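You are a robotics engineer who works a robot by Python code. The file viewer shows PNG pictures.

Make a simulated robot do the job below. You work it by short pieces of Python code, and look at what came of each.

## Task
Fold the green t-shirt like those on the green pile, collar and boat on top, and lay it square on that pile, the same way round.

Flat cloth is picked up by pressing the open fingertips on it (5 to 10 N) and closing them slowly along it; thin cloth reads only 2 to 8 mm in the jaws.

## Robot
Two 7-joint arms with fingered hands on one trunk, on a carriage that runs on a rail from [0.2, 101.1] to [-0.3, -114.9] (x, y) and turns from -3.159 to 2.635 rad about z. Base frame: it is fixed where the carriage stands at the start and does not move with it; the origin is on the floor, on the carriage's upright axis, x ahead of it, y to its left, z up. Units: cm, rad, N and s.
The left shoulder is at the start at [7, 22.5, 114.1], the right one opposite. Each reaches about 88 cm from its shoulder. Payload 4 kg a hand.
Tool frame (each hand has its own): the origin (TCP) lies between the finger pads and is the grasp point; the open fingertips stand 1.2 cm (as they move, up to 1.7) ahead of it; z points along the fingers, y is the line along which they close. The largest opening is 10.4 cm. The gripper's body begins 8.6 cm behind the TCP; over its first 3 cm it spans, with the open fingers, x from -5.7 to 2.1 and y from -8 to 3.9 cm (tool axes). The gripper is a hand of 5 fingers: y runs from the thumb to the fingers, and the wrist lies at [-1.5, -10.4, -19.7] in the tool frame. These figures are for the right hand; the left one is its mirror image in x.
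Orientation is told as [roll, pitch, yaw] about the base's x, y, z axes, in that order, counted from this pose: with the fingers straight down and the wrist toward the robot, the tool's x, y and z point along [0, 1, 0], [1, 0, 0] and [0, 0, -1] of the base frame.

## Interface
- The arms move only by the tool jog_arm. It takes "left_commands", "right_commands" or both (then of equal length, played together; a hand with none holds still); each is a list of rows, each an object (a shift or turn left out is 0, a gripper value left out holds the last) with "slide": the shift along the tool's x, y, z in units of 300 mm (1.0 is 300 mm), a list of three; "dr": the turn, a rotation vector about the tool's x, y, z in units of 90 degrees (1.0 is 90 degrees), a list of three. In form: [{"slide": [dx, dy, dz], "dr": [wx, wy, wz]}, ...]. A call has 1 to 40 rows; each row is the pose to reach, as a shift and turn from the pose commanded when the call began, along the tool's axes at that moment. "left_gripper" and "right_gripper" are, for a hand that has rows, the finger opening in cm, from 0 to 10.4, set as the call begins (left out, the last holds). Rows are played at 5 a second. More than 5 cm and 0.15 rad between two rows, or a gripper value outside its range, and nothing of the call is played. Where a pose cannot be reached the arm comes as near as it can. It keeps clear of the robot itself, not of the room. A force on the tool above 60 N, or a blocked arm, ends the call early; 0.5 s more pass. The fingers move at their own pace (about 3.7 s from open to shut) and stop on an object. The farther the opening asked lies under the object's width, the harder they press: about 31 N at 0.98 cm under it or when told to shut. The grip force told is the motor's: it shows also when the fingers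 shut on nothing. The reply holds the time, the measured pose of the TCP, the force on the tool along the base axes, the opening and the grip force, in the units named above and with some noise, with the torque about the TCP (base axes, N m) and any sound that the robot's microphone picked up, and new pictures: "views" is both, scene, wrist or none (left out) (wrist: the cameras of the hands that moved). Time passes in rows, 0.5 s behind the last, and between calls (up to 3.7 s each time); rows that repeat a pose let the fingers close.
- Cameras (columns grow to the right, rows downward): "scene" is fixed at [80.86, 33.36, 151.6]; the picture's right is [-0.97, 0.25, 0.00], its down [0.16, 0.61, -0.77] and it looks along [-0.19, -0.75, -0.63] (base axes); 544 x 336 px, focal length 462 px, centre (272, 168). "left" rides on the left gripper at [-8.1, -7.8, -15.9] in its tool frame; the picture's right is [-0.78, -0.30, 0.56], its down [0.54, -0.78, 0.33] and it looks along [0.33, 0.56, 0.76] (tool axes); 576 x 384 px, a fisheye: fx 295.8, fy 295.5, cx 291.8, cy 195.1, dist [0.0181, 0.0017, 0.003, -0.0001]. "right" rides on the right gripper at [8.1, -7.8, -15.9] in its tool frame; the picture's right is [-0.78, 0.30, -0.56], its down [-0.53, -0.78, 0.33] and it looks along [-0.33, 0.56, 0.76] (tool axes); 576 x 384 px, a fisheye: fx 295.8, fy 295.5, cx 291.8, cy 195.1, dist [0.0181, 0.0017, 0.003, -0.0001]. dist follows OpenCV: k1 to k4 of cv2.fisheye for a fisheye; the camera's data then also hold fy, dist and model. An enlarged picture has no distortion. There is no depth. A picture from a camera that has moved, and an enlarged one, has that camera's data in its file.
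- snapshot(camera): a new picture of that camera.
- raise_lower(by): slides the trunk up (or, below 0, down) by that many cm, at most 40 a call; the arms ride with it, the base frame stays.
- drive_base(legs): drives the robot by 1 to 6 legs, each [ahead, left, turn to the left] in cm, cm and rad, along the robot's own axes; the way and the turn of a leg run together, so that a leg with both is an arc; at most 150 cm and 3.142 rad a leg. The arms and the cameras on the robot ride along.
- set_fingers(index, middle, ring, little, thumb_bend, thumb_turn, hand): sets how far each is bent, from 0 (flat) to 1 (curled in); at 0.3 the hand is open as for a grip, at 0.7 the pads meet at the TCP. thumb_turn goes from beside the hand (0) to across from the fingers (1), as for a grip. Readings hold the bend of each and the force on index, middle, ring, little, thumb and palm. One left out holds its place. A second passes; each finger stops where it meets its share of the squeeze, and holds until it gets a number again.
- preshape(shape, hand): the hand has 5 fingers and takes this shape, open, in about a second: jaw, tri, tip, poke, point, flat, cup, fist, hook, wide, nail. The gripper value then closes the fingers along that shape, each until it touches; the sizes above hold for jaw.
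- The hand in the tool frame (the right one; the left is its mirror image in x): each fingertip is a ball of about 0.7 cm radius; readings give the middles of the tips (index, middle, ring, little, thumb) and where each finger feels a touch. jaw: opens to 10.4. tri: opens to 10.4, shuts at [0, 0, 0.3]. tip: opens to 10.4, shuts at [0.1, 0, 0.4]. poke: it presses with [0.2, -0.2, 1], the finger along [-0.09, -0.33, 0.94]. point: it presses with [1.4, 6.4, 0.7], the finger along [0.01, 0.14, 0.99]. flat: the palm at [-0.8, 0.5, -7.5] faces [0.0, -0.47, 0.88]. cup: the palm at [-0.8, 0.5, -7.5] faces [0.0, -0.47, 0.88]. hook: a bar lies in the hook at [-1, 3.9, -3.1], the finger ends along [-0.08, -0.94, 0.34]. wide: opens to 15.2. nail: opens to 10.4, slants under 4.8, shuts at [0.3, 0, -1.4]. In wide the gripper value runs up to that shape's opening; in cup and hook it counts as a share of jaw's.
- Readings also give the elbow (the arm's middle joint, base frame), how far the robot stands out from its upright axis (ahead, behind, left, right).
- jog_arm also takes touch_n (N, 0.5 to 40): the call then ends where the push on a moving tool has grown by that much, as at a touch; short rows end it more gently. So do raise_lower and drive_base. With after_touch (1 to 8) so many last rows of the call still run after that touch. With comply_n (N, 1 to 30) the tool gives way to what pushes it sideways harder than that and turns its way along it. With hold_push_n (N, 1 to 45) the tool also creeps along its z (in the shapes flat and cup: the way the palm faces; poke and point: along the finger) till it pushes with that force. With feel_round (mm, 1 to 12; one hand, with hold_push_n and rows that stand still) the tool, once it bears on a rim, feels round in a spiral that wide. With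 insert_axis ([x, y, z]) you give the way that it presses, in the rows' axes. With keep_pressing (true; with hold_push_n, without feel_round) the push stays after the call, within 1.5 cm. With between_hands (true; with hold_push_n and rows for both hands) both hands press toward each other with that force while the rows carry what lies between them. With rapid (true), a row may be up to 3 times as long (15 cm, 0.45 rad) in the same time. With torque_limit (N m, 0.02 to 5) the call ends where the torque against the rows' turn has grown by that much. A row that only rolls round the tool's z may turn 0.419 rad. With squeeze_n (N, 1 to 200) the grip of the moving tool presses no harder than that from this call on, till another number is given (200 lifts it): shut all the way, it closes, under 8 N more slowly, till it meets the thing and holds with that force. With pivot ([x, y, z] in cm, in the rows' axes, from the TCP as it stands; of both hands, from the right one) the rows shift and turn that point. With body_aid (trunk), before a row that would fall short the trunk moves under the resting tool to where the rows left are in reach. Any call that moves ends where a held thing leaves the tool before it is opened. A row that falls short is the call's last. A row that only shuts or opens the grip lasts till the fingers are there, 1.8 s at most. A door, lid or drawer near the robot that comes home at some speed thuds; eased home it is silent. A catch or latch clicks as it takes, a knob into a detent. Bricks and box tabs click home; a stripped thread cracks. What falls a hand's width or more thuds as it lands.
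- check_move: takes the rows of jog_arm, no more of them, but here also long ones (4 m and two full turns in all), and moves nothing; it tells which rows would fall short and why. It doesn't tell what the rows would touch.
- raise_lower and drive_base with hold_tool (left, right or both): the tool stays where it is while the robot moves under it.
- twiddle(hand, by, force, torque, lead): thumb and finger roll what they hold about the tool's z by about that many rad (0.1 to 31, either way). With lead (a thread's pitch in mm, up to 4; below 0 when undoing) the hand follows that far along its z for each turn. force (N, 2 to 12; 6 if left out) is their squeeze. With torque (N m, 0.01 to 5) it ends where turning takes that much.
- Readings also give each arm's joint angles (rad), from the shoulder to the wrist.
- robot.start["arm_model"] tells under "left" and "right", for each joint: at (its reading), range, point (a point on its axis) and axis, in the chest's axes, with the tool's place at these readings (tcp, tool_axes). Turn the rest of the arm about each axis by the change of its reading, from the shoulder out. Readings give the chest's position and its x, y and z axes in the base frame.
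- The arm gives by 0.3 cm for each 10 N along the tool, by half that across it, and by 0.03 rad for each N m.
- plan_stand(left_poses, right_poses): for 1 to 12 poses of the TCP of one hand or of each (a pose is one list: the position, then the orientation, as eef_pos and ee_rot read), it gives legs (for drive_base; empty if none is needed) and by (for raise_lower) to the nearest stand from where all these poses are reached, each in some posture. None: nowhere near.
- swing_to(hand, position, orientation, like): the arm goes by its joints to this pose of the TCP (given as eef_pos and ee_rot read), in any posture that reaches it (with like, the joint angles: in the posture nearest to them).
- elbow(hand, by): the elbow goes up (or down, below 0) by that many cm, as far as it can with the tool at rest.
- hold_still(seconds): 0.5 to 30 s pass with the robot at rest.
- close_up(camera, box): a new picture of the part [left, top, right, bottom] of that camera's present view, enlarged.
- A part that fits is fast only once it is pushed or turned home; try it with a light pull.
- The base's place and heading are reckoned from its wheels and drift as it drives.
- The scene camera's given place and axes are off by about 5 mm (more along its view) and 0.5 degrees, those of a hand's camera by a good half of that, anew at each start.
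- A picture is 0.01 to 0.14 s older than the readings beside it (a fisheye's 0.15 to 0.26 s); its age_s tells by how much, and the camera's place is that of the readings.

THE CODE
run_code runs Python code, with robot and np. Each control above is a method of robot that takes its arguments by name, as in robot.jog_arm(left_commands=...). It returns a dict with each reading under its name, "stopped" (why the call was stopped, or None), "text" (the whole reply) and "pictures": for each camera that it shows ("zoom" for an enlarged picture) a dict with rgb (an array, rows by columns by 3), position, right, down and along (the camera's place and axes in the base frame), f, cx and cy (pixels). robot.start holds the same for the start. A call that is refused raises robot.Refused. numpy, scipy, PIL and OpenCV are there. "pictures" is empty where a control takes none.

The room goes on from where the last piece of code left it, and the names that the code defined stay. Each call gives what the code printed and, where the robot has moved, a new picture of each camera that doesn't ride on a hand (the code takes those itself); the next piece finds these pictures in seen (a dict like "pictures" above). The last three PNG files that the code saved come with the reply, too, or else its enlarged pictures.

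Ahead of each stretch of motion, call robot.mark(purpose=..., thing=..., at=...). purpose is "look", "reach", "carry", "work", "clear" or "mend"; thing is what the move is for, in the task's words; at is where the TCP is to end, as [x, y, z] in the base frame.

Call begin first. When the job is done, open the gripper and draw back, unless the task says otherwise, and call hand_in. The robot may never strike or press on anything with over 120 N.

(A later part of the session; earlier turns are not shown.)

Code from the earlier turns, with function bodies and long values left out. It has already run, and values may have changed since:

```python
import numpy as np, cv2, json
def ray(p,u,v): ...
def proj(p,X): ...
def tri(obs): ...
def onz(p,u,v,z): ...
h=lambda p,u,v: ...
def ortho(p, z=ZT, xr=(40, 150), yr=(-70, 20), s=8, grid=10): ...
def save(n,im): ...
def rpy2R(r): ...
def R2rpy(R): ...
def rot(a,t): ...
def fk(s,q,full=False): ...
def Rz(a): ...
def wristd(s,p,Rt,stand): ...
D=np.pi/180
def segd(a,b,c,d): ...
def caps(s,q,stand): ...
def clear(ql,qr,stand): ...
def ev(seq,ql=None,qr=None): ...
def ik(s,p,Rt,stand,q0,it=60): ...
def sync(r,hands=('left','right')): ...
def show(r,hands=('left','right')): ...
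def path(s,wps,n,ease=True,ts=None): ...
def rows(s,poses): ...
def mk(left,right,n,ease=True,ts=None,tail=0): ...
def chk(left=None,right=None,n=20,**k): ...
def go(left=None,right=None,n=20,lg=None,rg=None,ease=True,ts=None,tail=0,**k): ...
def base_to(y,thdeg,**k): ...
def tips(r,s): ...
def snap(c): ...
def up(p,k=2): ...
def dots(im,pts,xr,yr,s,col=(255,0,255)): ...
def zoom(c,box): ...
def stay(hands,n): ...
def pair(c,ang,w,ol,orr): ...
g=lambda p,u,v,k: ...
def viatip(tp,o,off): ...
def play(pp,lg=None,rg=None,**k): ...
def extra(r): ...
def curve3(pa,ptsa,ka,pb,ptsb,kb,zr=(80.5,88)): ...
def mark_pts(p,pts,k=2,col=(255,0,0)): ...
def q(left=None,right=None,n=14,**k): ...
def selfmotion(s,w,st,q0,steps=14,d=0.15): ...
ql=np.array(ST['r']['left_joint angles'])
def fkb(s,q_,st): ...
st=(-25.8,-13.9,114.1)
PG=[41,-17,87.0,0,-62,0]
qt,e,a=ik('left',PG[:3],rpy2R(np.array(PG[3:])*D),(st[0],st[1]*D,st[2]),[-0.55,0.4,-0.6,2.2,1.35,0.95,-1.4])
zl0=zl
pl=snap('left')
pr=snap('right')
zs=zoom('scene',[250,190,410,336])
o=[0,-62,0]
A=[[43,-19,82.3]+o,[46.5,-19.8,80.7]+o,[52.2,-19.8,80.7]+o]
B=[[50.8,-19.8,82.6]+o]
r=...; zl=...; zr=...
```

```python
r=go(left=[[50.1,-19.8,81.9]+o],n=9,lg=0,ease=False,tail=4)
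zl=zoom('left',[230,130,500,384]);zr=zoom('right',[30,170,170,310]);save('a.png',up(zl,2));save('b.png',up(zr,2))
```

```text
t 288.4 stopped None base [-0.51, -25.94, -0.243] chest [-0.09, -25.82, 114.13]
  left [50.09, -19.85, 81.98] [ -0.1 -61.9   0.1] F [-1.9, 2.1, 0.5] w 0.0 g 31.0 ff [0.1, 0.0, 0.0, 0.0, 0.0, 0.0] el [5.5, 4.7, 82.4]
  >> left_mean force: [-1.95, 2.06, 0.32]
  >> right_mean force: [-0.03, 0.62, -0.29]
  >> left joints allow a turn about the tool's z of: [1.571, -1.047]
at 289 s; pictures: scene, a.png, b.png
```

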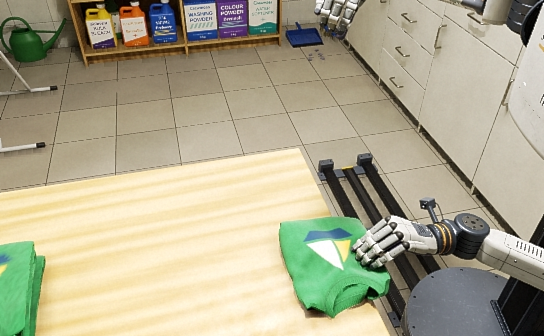

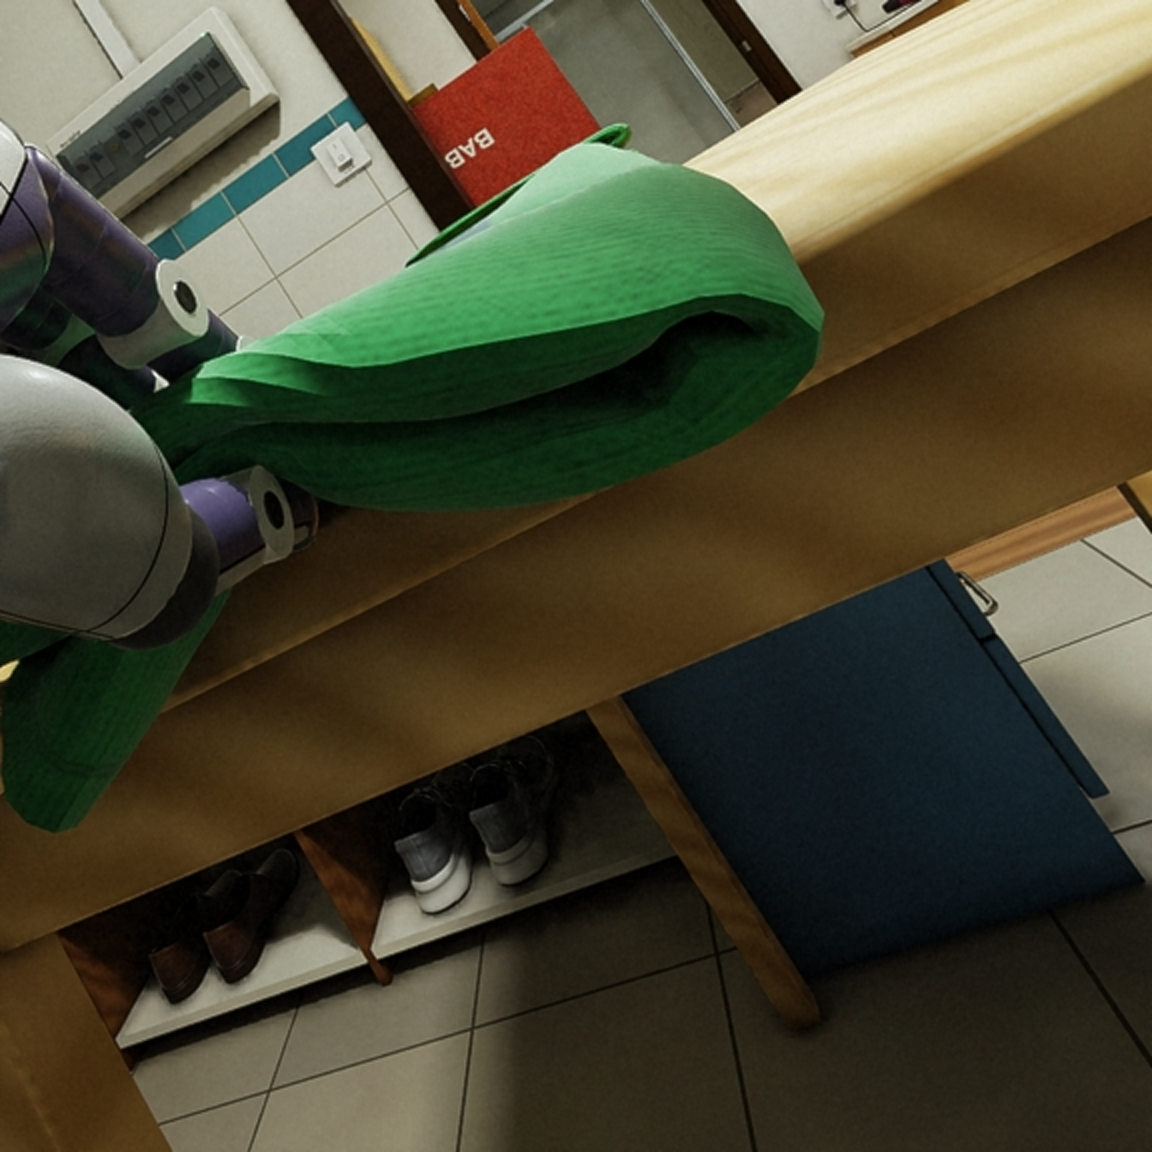

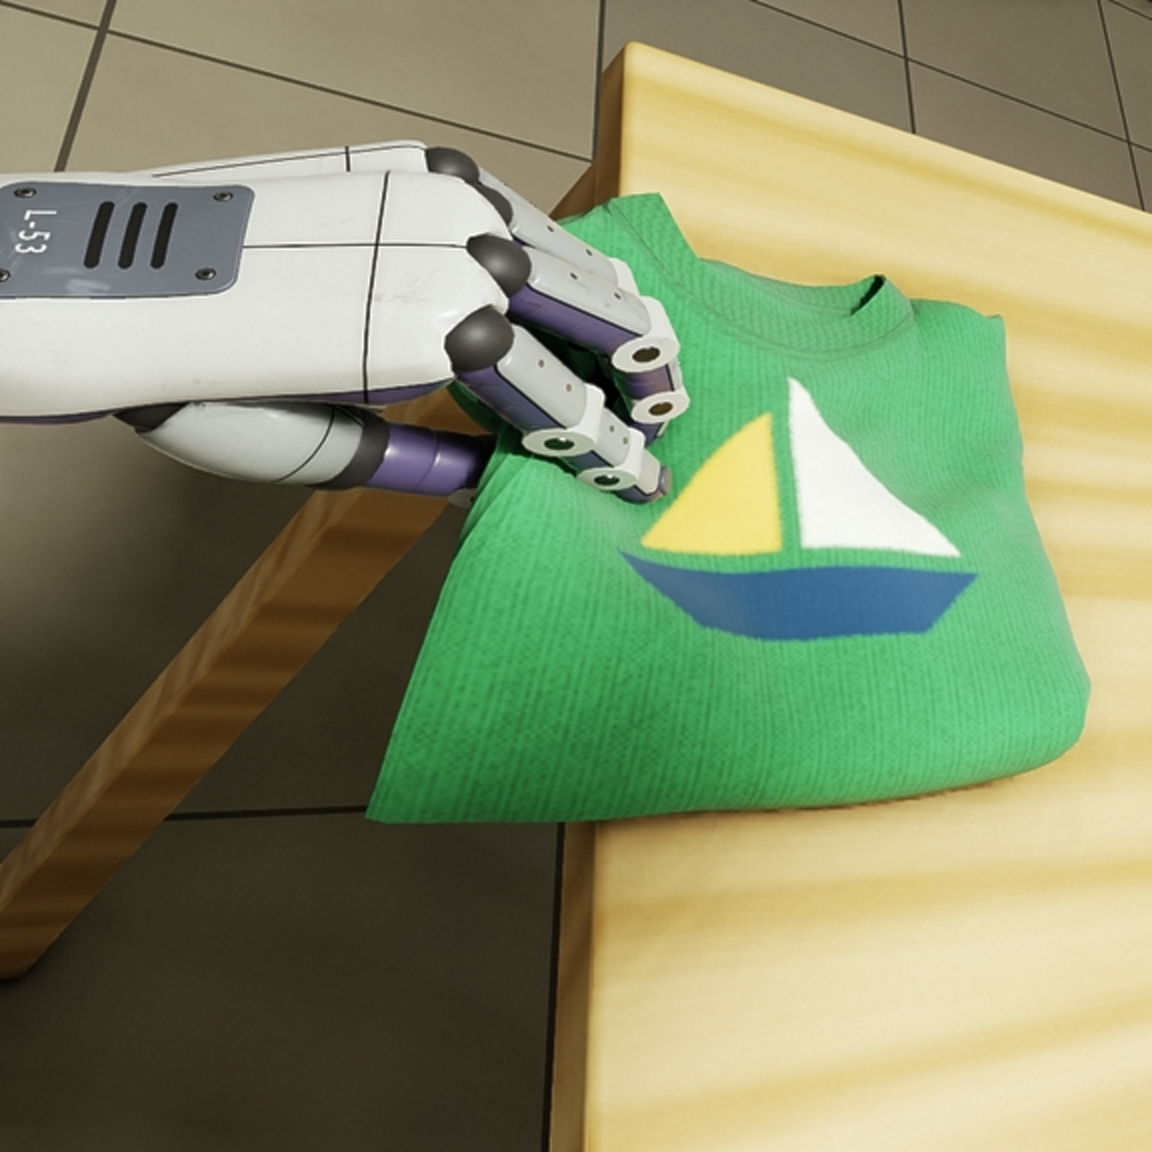

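```python
robot.mark(purpose='carry',thing='green t-shirt',at=[111,-23,88])
A=[[50.4,-19.8,85]+o,[51.8,-19.8,89]+o]
if q(A,None,n=8):
    r=go(left=A,n=8)
    pl=snap('left');zr=zoom('right',[30,150,190,310]);zs=zoom('scene',[250,170,410,336]);save('a.png',up(pl,2));save('b.png',up(zr,2));save('c.png',up(zs,2))
```

```text
['every row is in reach']
t 291.4 stopped None base [-0.51, -25.94, -0.243] chest [-0.08, -25.82, 114.13]
  left [51.74, -19.84, 89.07] [ -0.3 -62.3   0.3] F [-2.6, 2.3, -1.4] w 0.0 g 31.0 ff [0.0, 0.0, 0.0, 0.1, 0.0, 0.0] el [6.6, 3.0, 81.6]
  >> left joints allow a turn about the tool's z of: [1.222, -0.698]
at 292 s; pictures: scene, a.png, b.png, c.png
```

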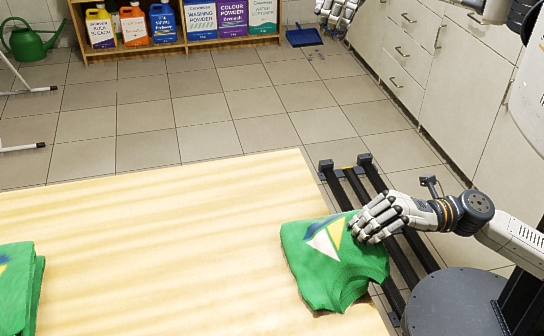

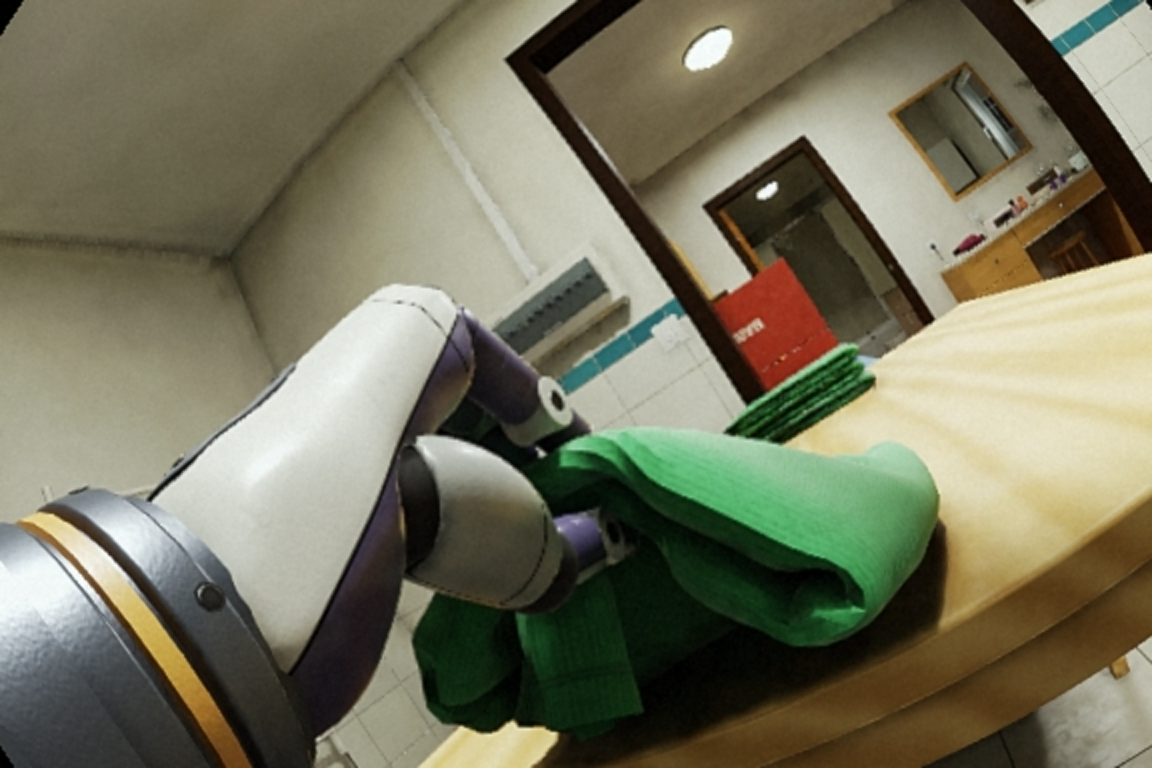

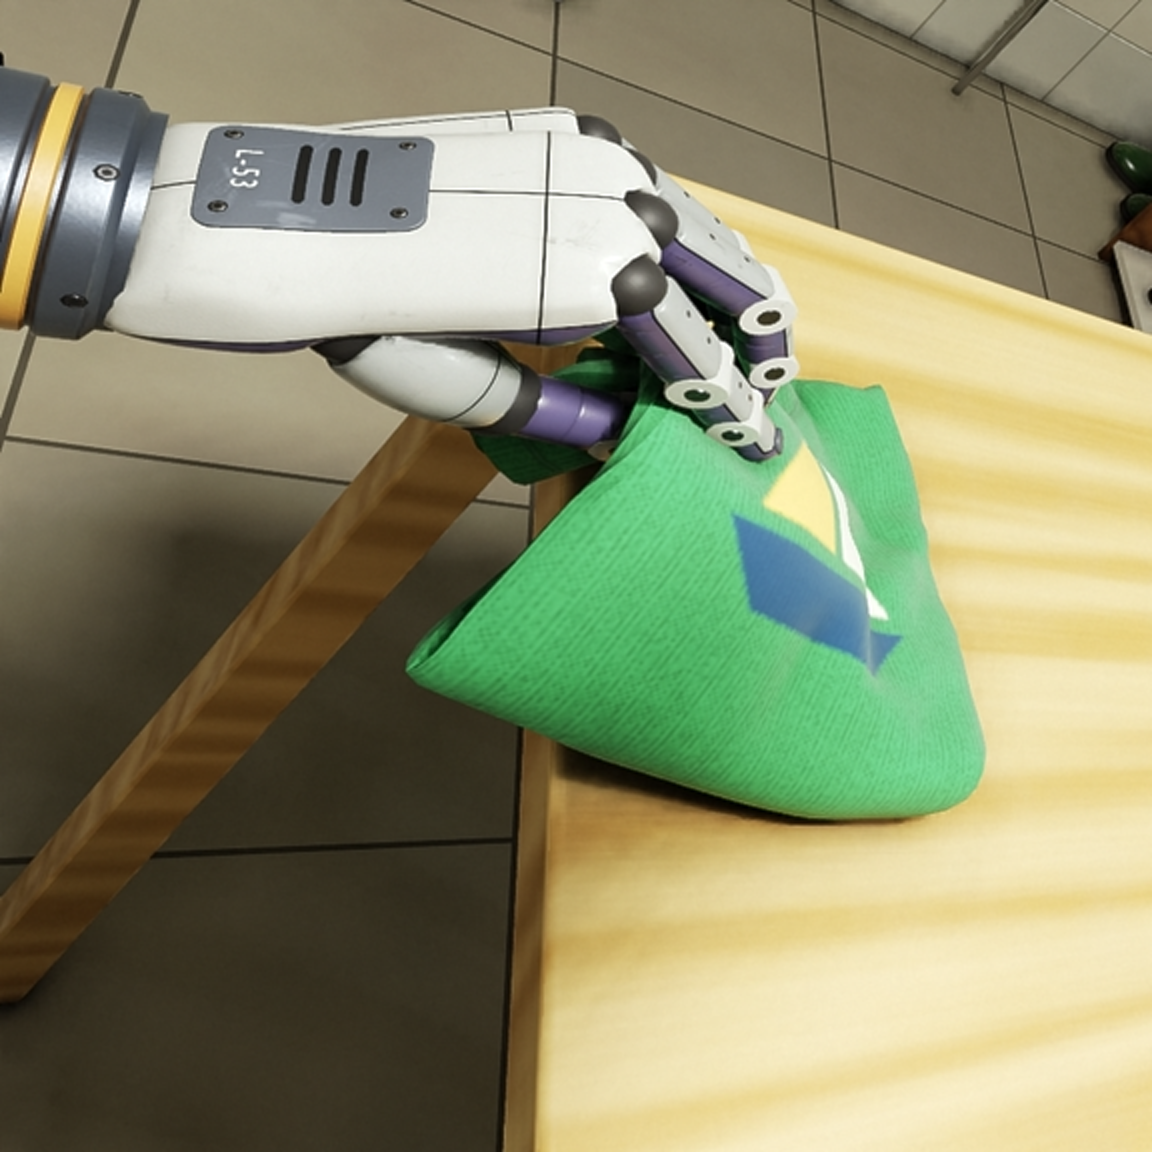

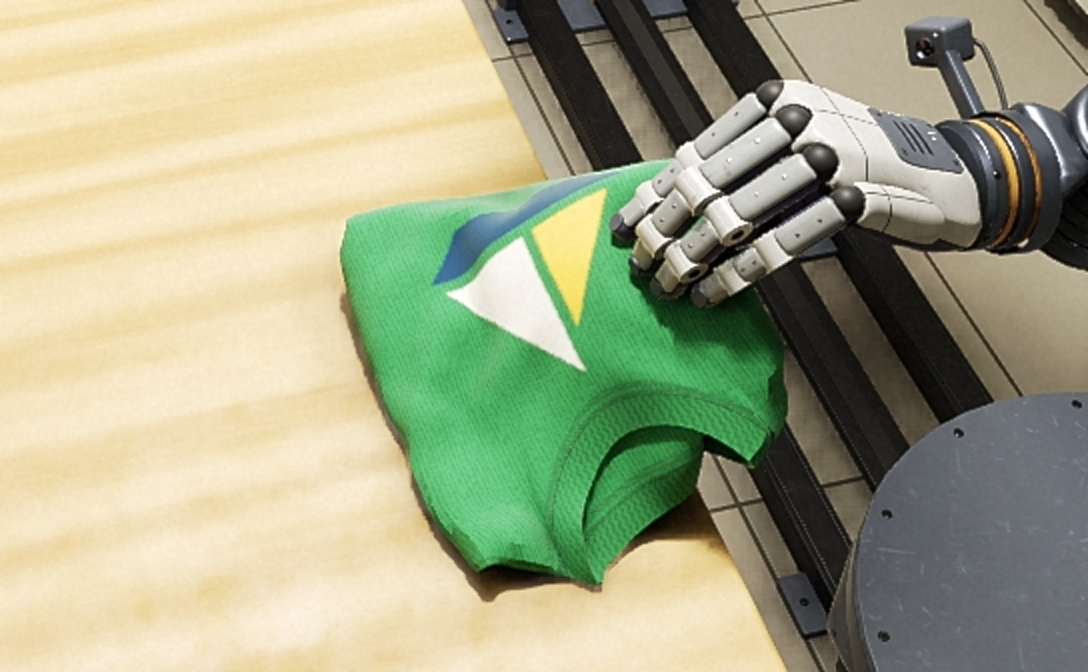

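```python
A=[[55,-20.3,95.5,0,-66,0],[64,-21.5,100.5,0,-72,0],[82,-24,101,0,-75,0]]
if q(A,None,n=22):
    r=go(left=A,n=22)
    print(r['left_joint angles'])
    pl=snap('left');pr=snap('right');zs=zoom('scene',[80,130,300,336]);save('a.png',up(pl,2));save('b.png',up(pr,2));save('c.png',up(zs,2))
```

```text
['every row is in reach']
t 301.0 stopped None base [-0.51, -25.94, -0.243] chest [-0.07, -25.82, 114.11]
  left [81.92, -24.13, 101.08] [ -0.5 -75.1   0.4] F [-2.6, 2.6, -1.5] w 0.0 g 31.2 ff [0.0, 0.0, 0.0, 0.0, 0.0, 0.0] el [34.6, -4.7, 88.6]
  >> left joints allow a turn about the tool's z of: [1.92, -1.571]
[0.651, 0.213, -0.456, 1.349, 1.759, 0.607, -1.525]
at 302 s; pictures: scene, a.png, b.png, c.png
```

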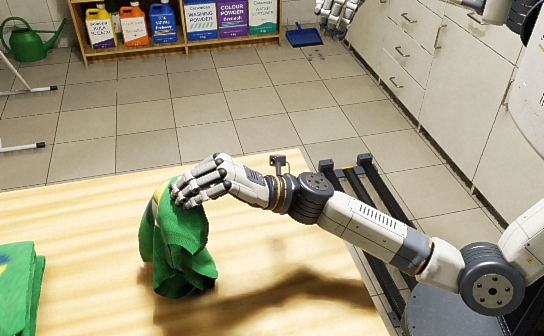

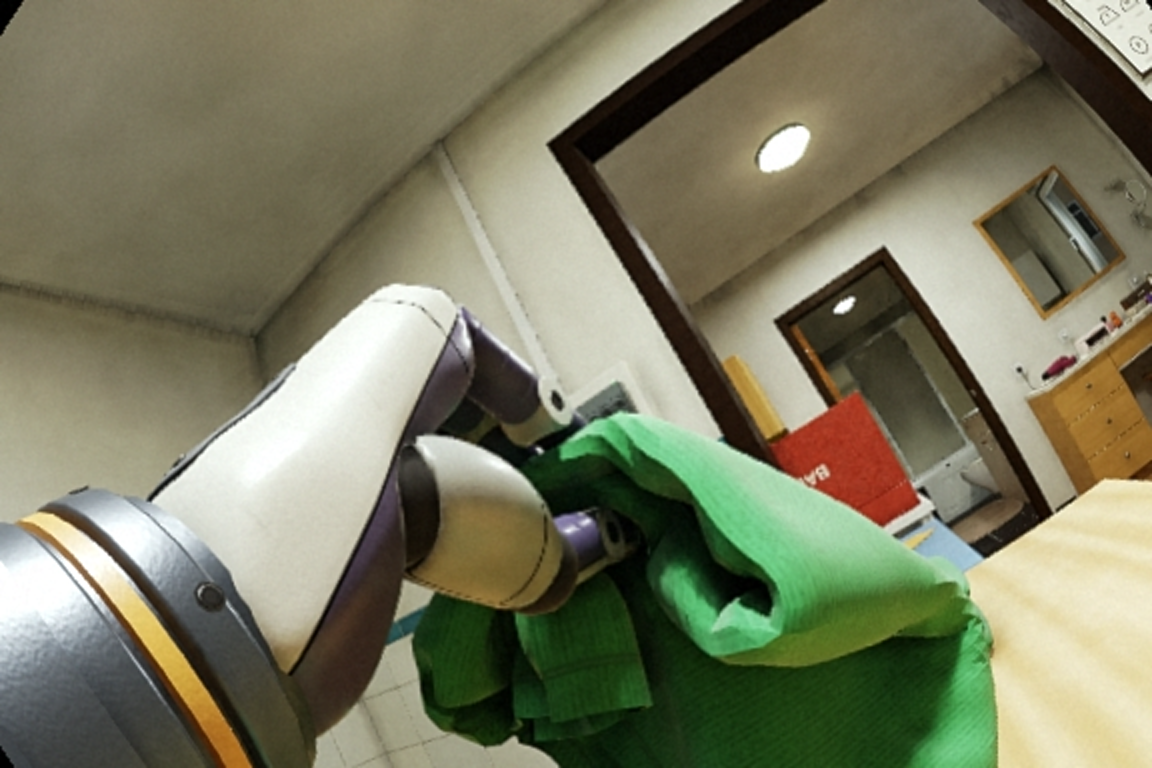

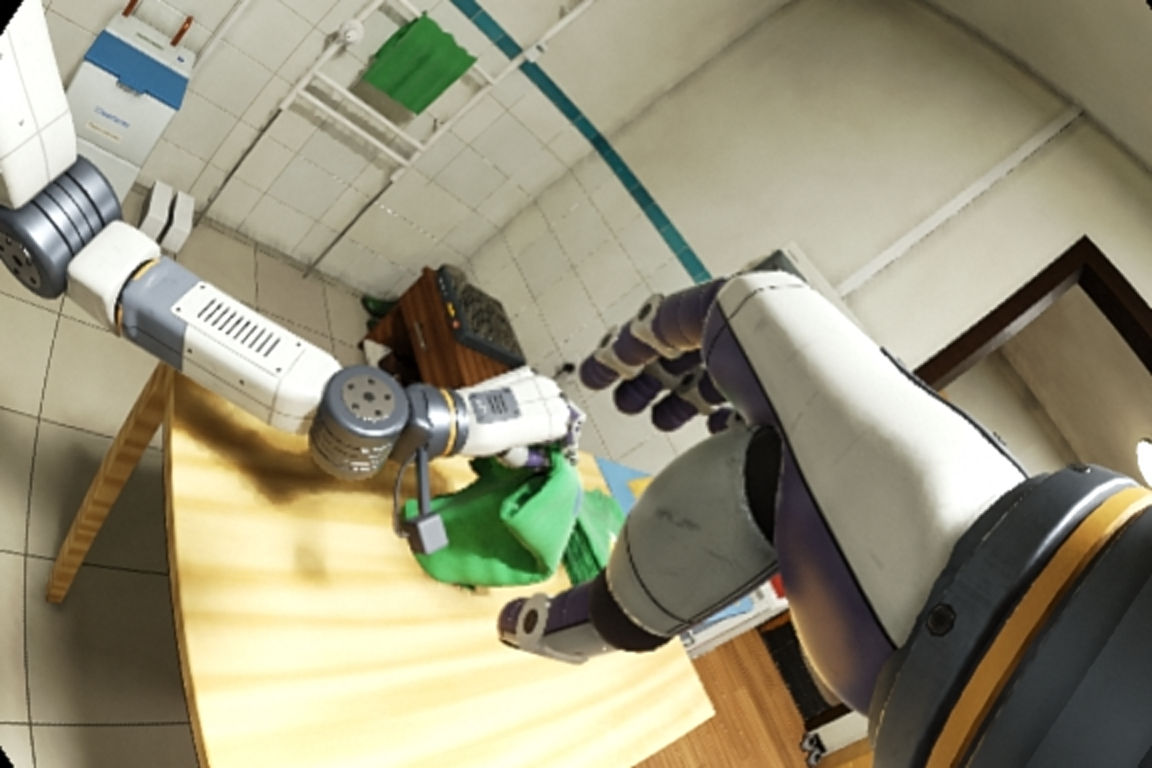

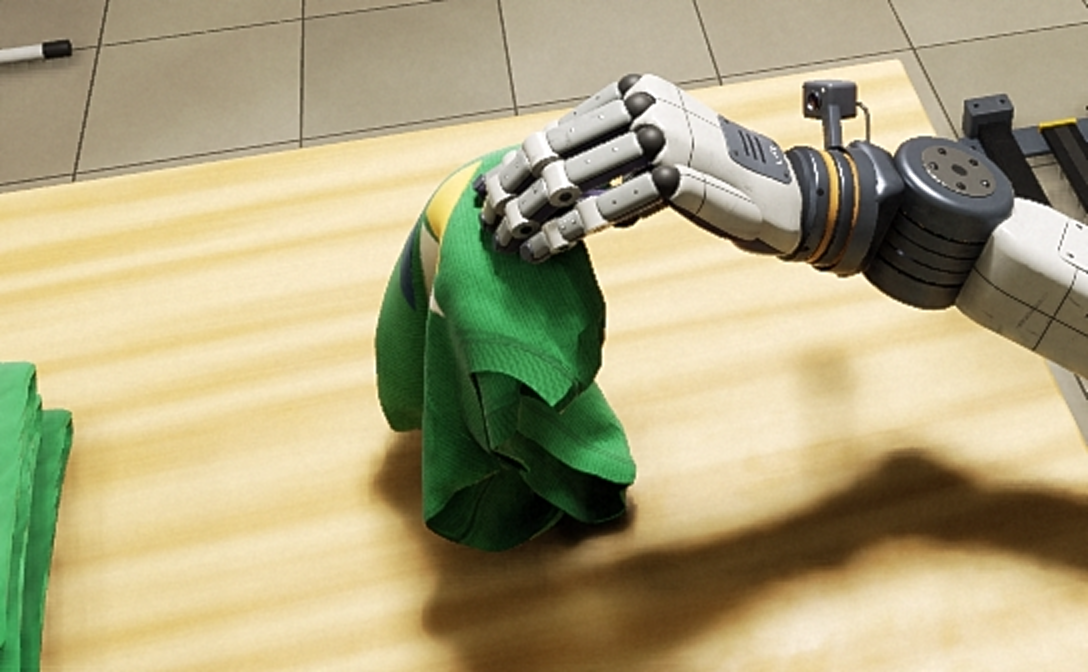

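```python
zr=zoom('right',[190,205,310,315]);zs=zoom('scene',[125,165,245,310]);zl=zoom('left',[230,250,530,384])
save('a.png',up(zr,2));save('b.png',up(zs,2));save('c.png',up(zl,2))
```

```text
at 302 s; pictures: a.png, b.png, c.png
```

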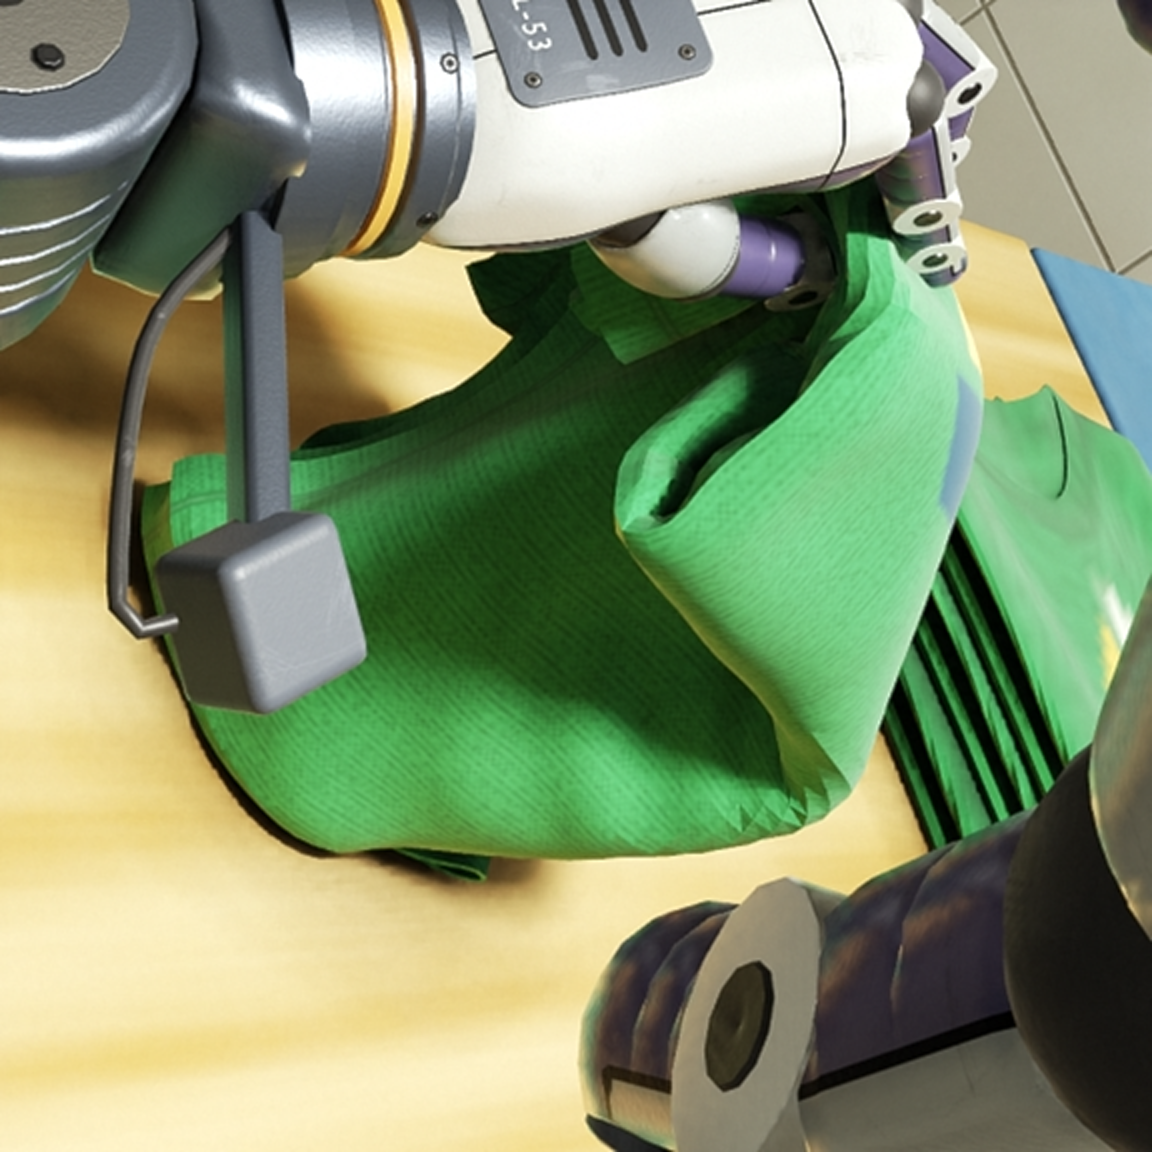

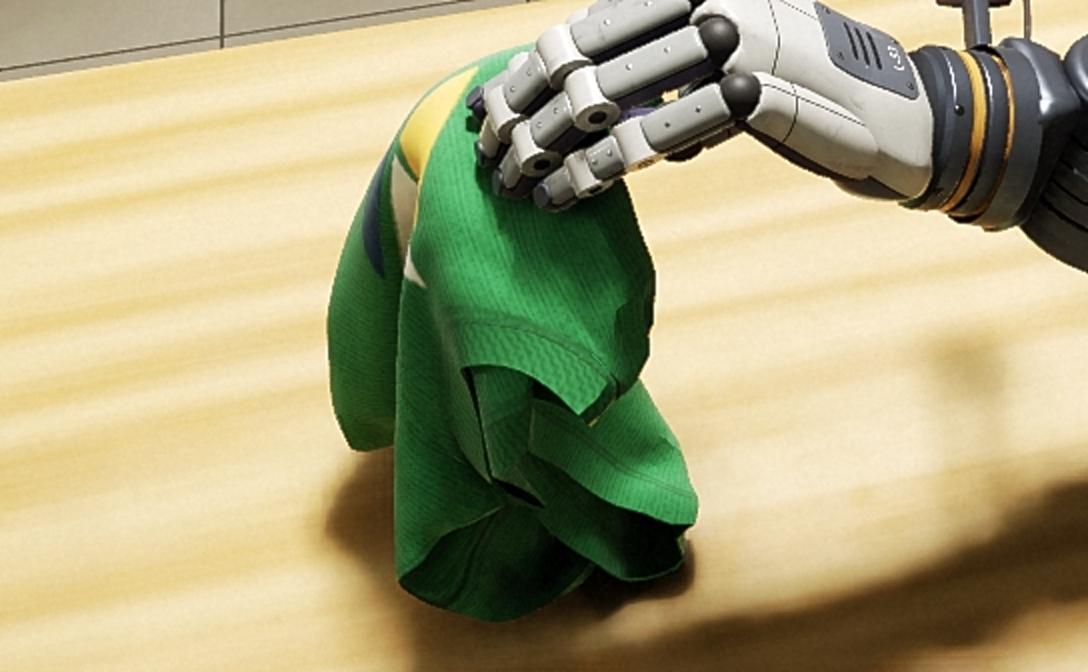

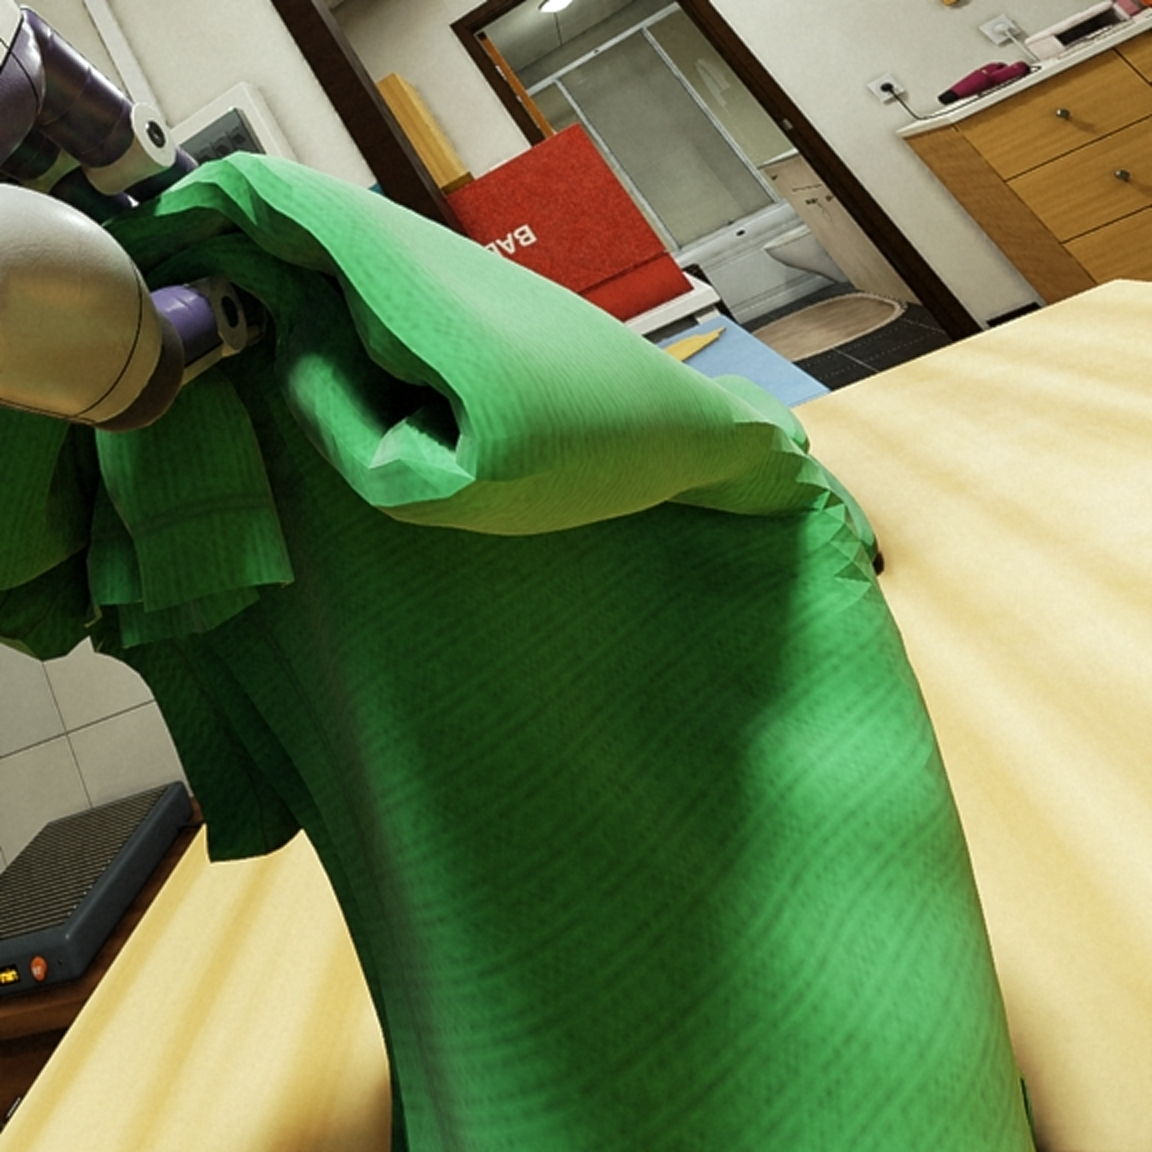

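```python
robot.mark(purpose='mend',thing='green t-shirt, lay it back to refold the far side',at=[50.5,-19.8,82.5])
A=[[79,-23,103,0,-72,0],[73,-22,102,0,-68,0]]
if q(A,None,n=10):
    r=go(left=A,n=10)
    zr=zoom('right',[140,190,290,320]);zs=zoom('scene',[170,150,310,310]);zl=zoom('left',[230,250,530,384])
    save('a.png',up(zr,2));save('b.png',up(zs,2));save('c.png',up(zl,2))
```

```text
['every row is in reach']
t 304.0 stopped None base [-0.51, -25.94, -0.243] chest [-0.09, -25.81, 114.11]
  left [72.91, -22.05, 102.09] [ -0.5 -68.3   0.3] F [-2.4, 2.4, -1.3] w 0.0 g 30.9 ff [0.0, 0.0, 0.0, 0.0, 0.0, 0.0] el [30.0, -0.6, 85.6]
  >> left joints allow a turn about the tool's z of: [0.873, -0.873]
at 305 s; pictures: scene, a.png, b.png, c.png
```

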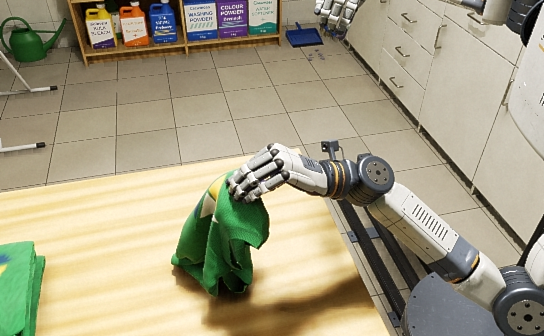

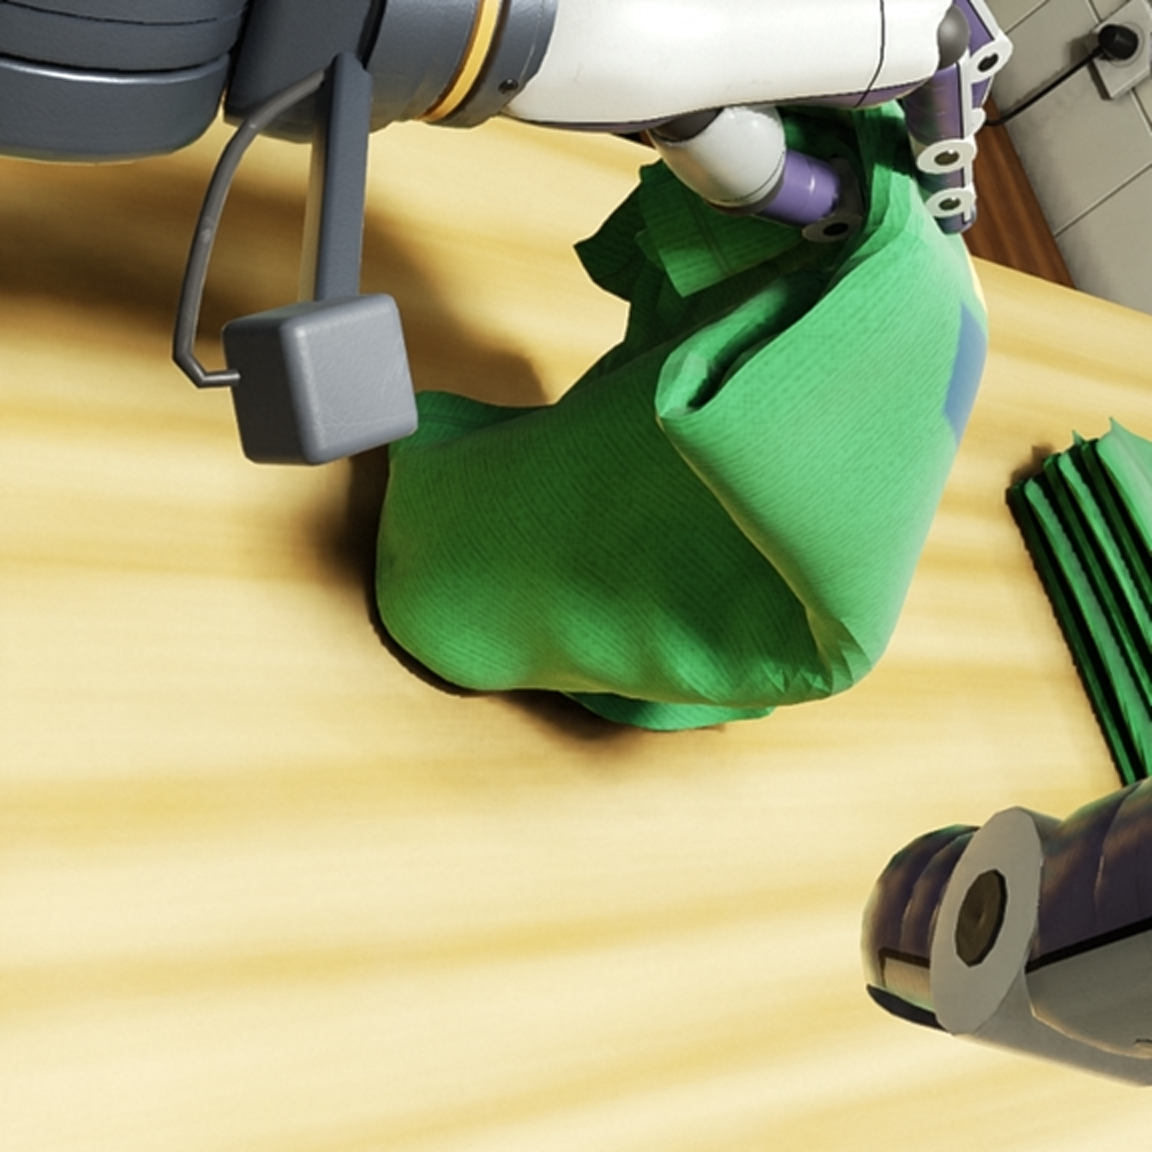

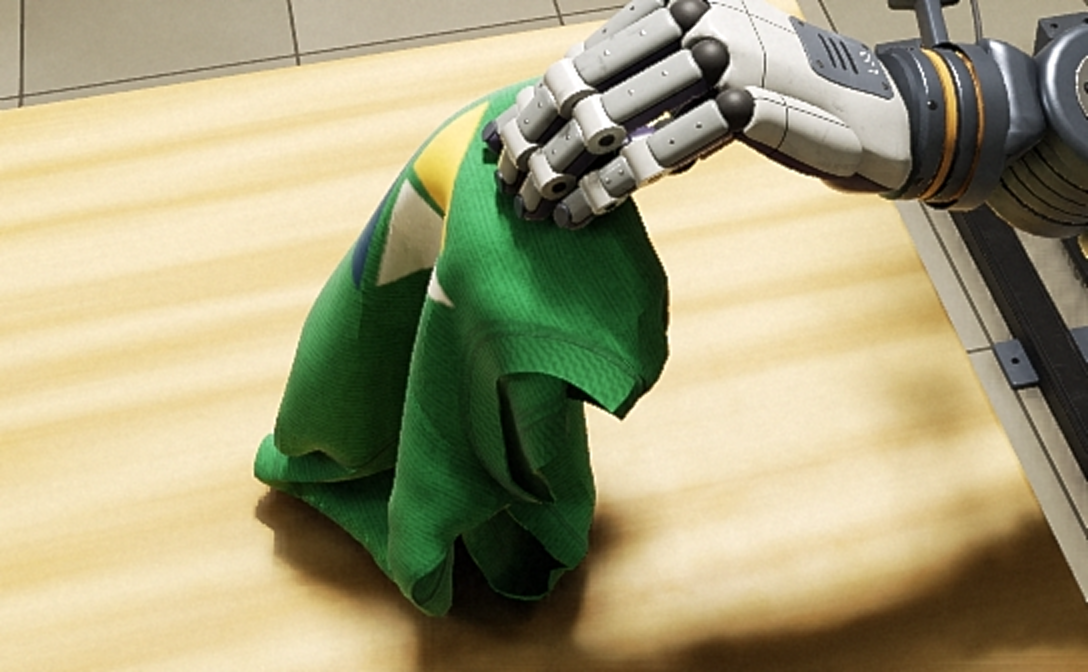

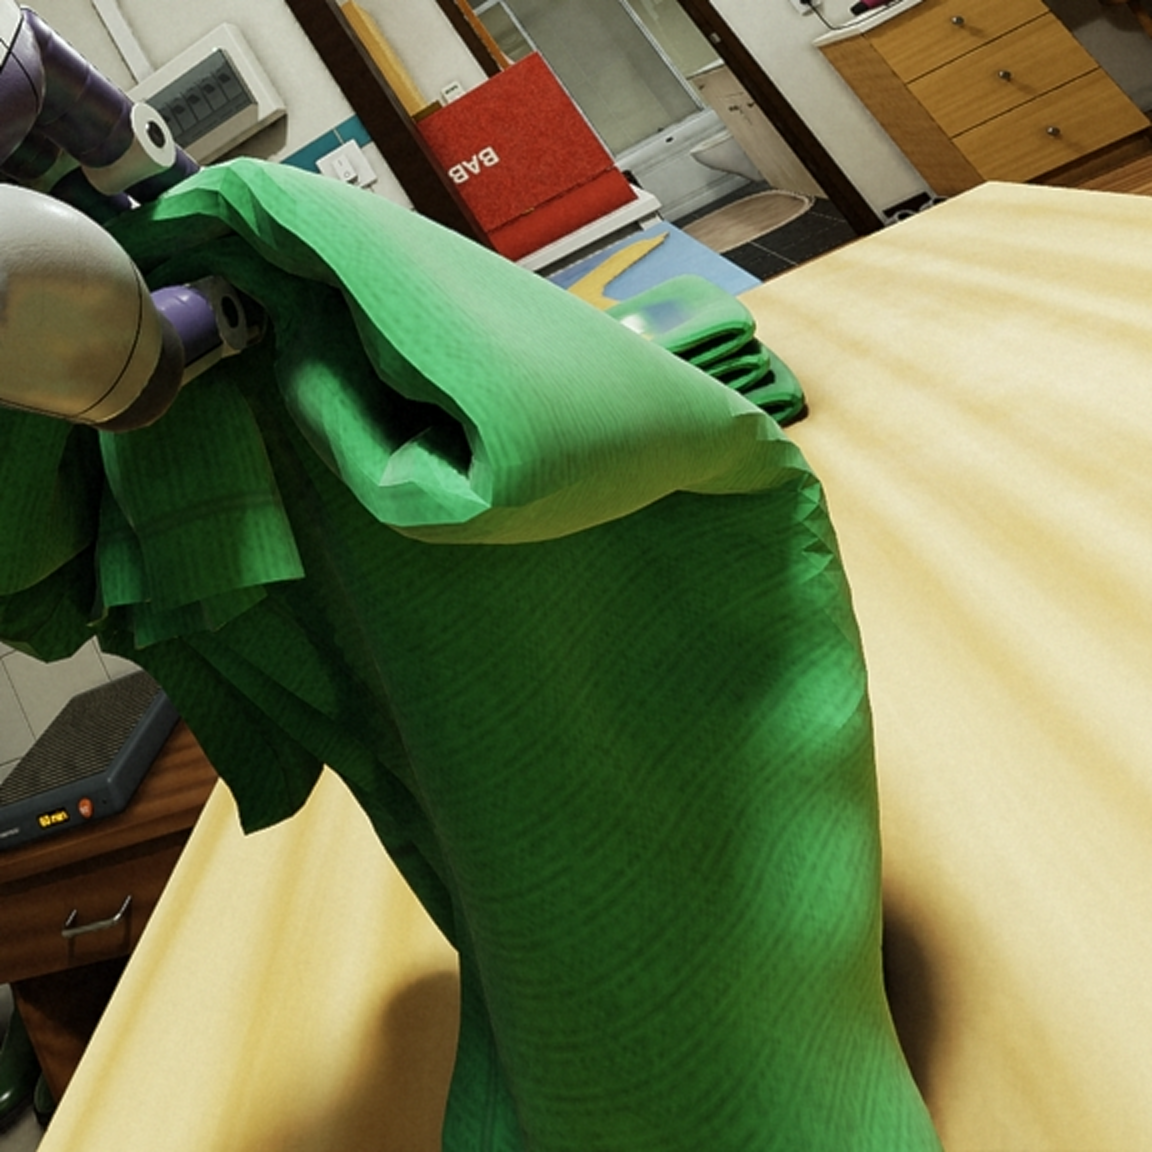

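```python
A=[[65,-21.5,96,0,-65,0],[56,-21.2,89,0,-62,0],[50.3,-21,83,0,-62,0]]
if q(A,None,n=18):
    r=go(left=A,n=18)
    zr=zoom('right',[50,160,250,330]);zs=zoom('scene',[210,170,410,336]);pl=snap('left')
    save('a.png',up(zr,2));save('b.png',up(zs,2));save('c.png',up(pl,2))
```

```text
['every row is in reach']
t 309.3 stopped None base [-0.51, -25.94, -0.243] chest [-0.09, -25.81, 114.11]
  left [50.29, -20.99, 83.1] [  0.4 -62.3  -0.5] F [-2.2, 2.0, -0.6] w 0.0 g 31.1 ff [0.1, 0.0, 0.0, 0.0, 0.0, 0.0] el [8.5, 6.0, 82.3]
  >> left joints allow a turn about the tool's z of: [1.571, -1.047]
at 309 s; pictures: scene, a.png, b.png, c.png
```

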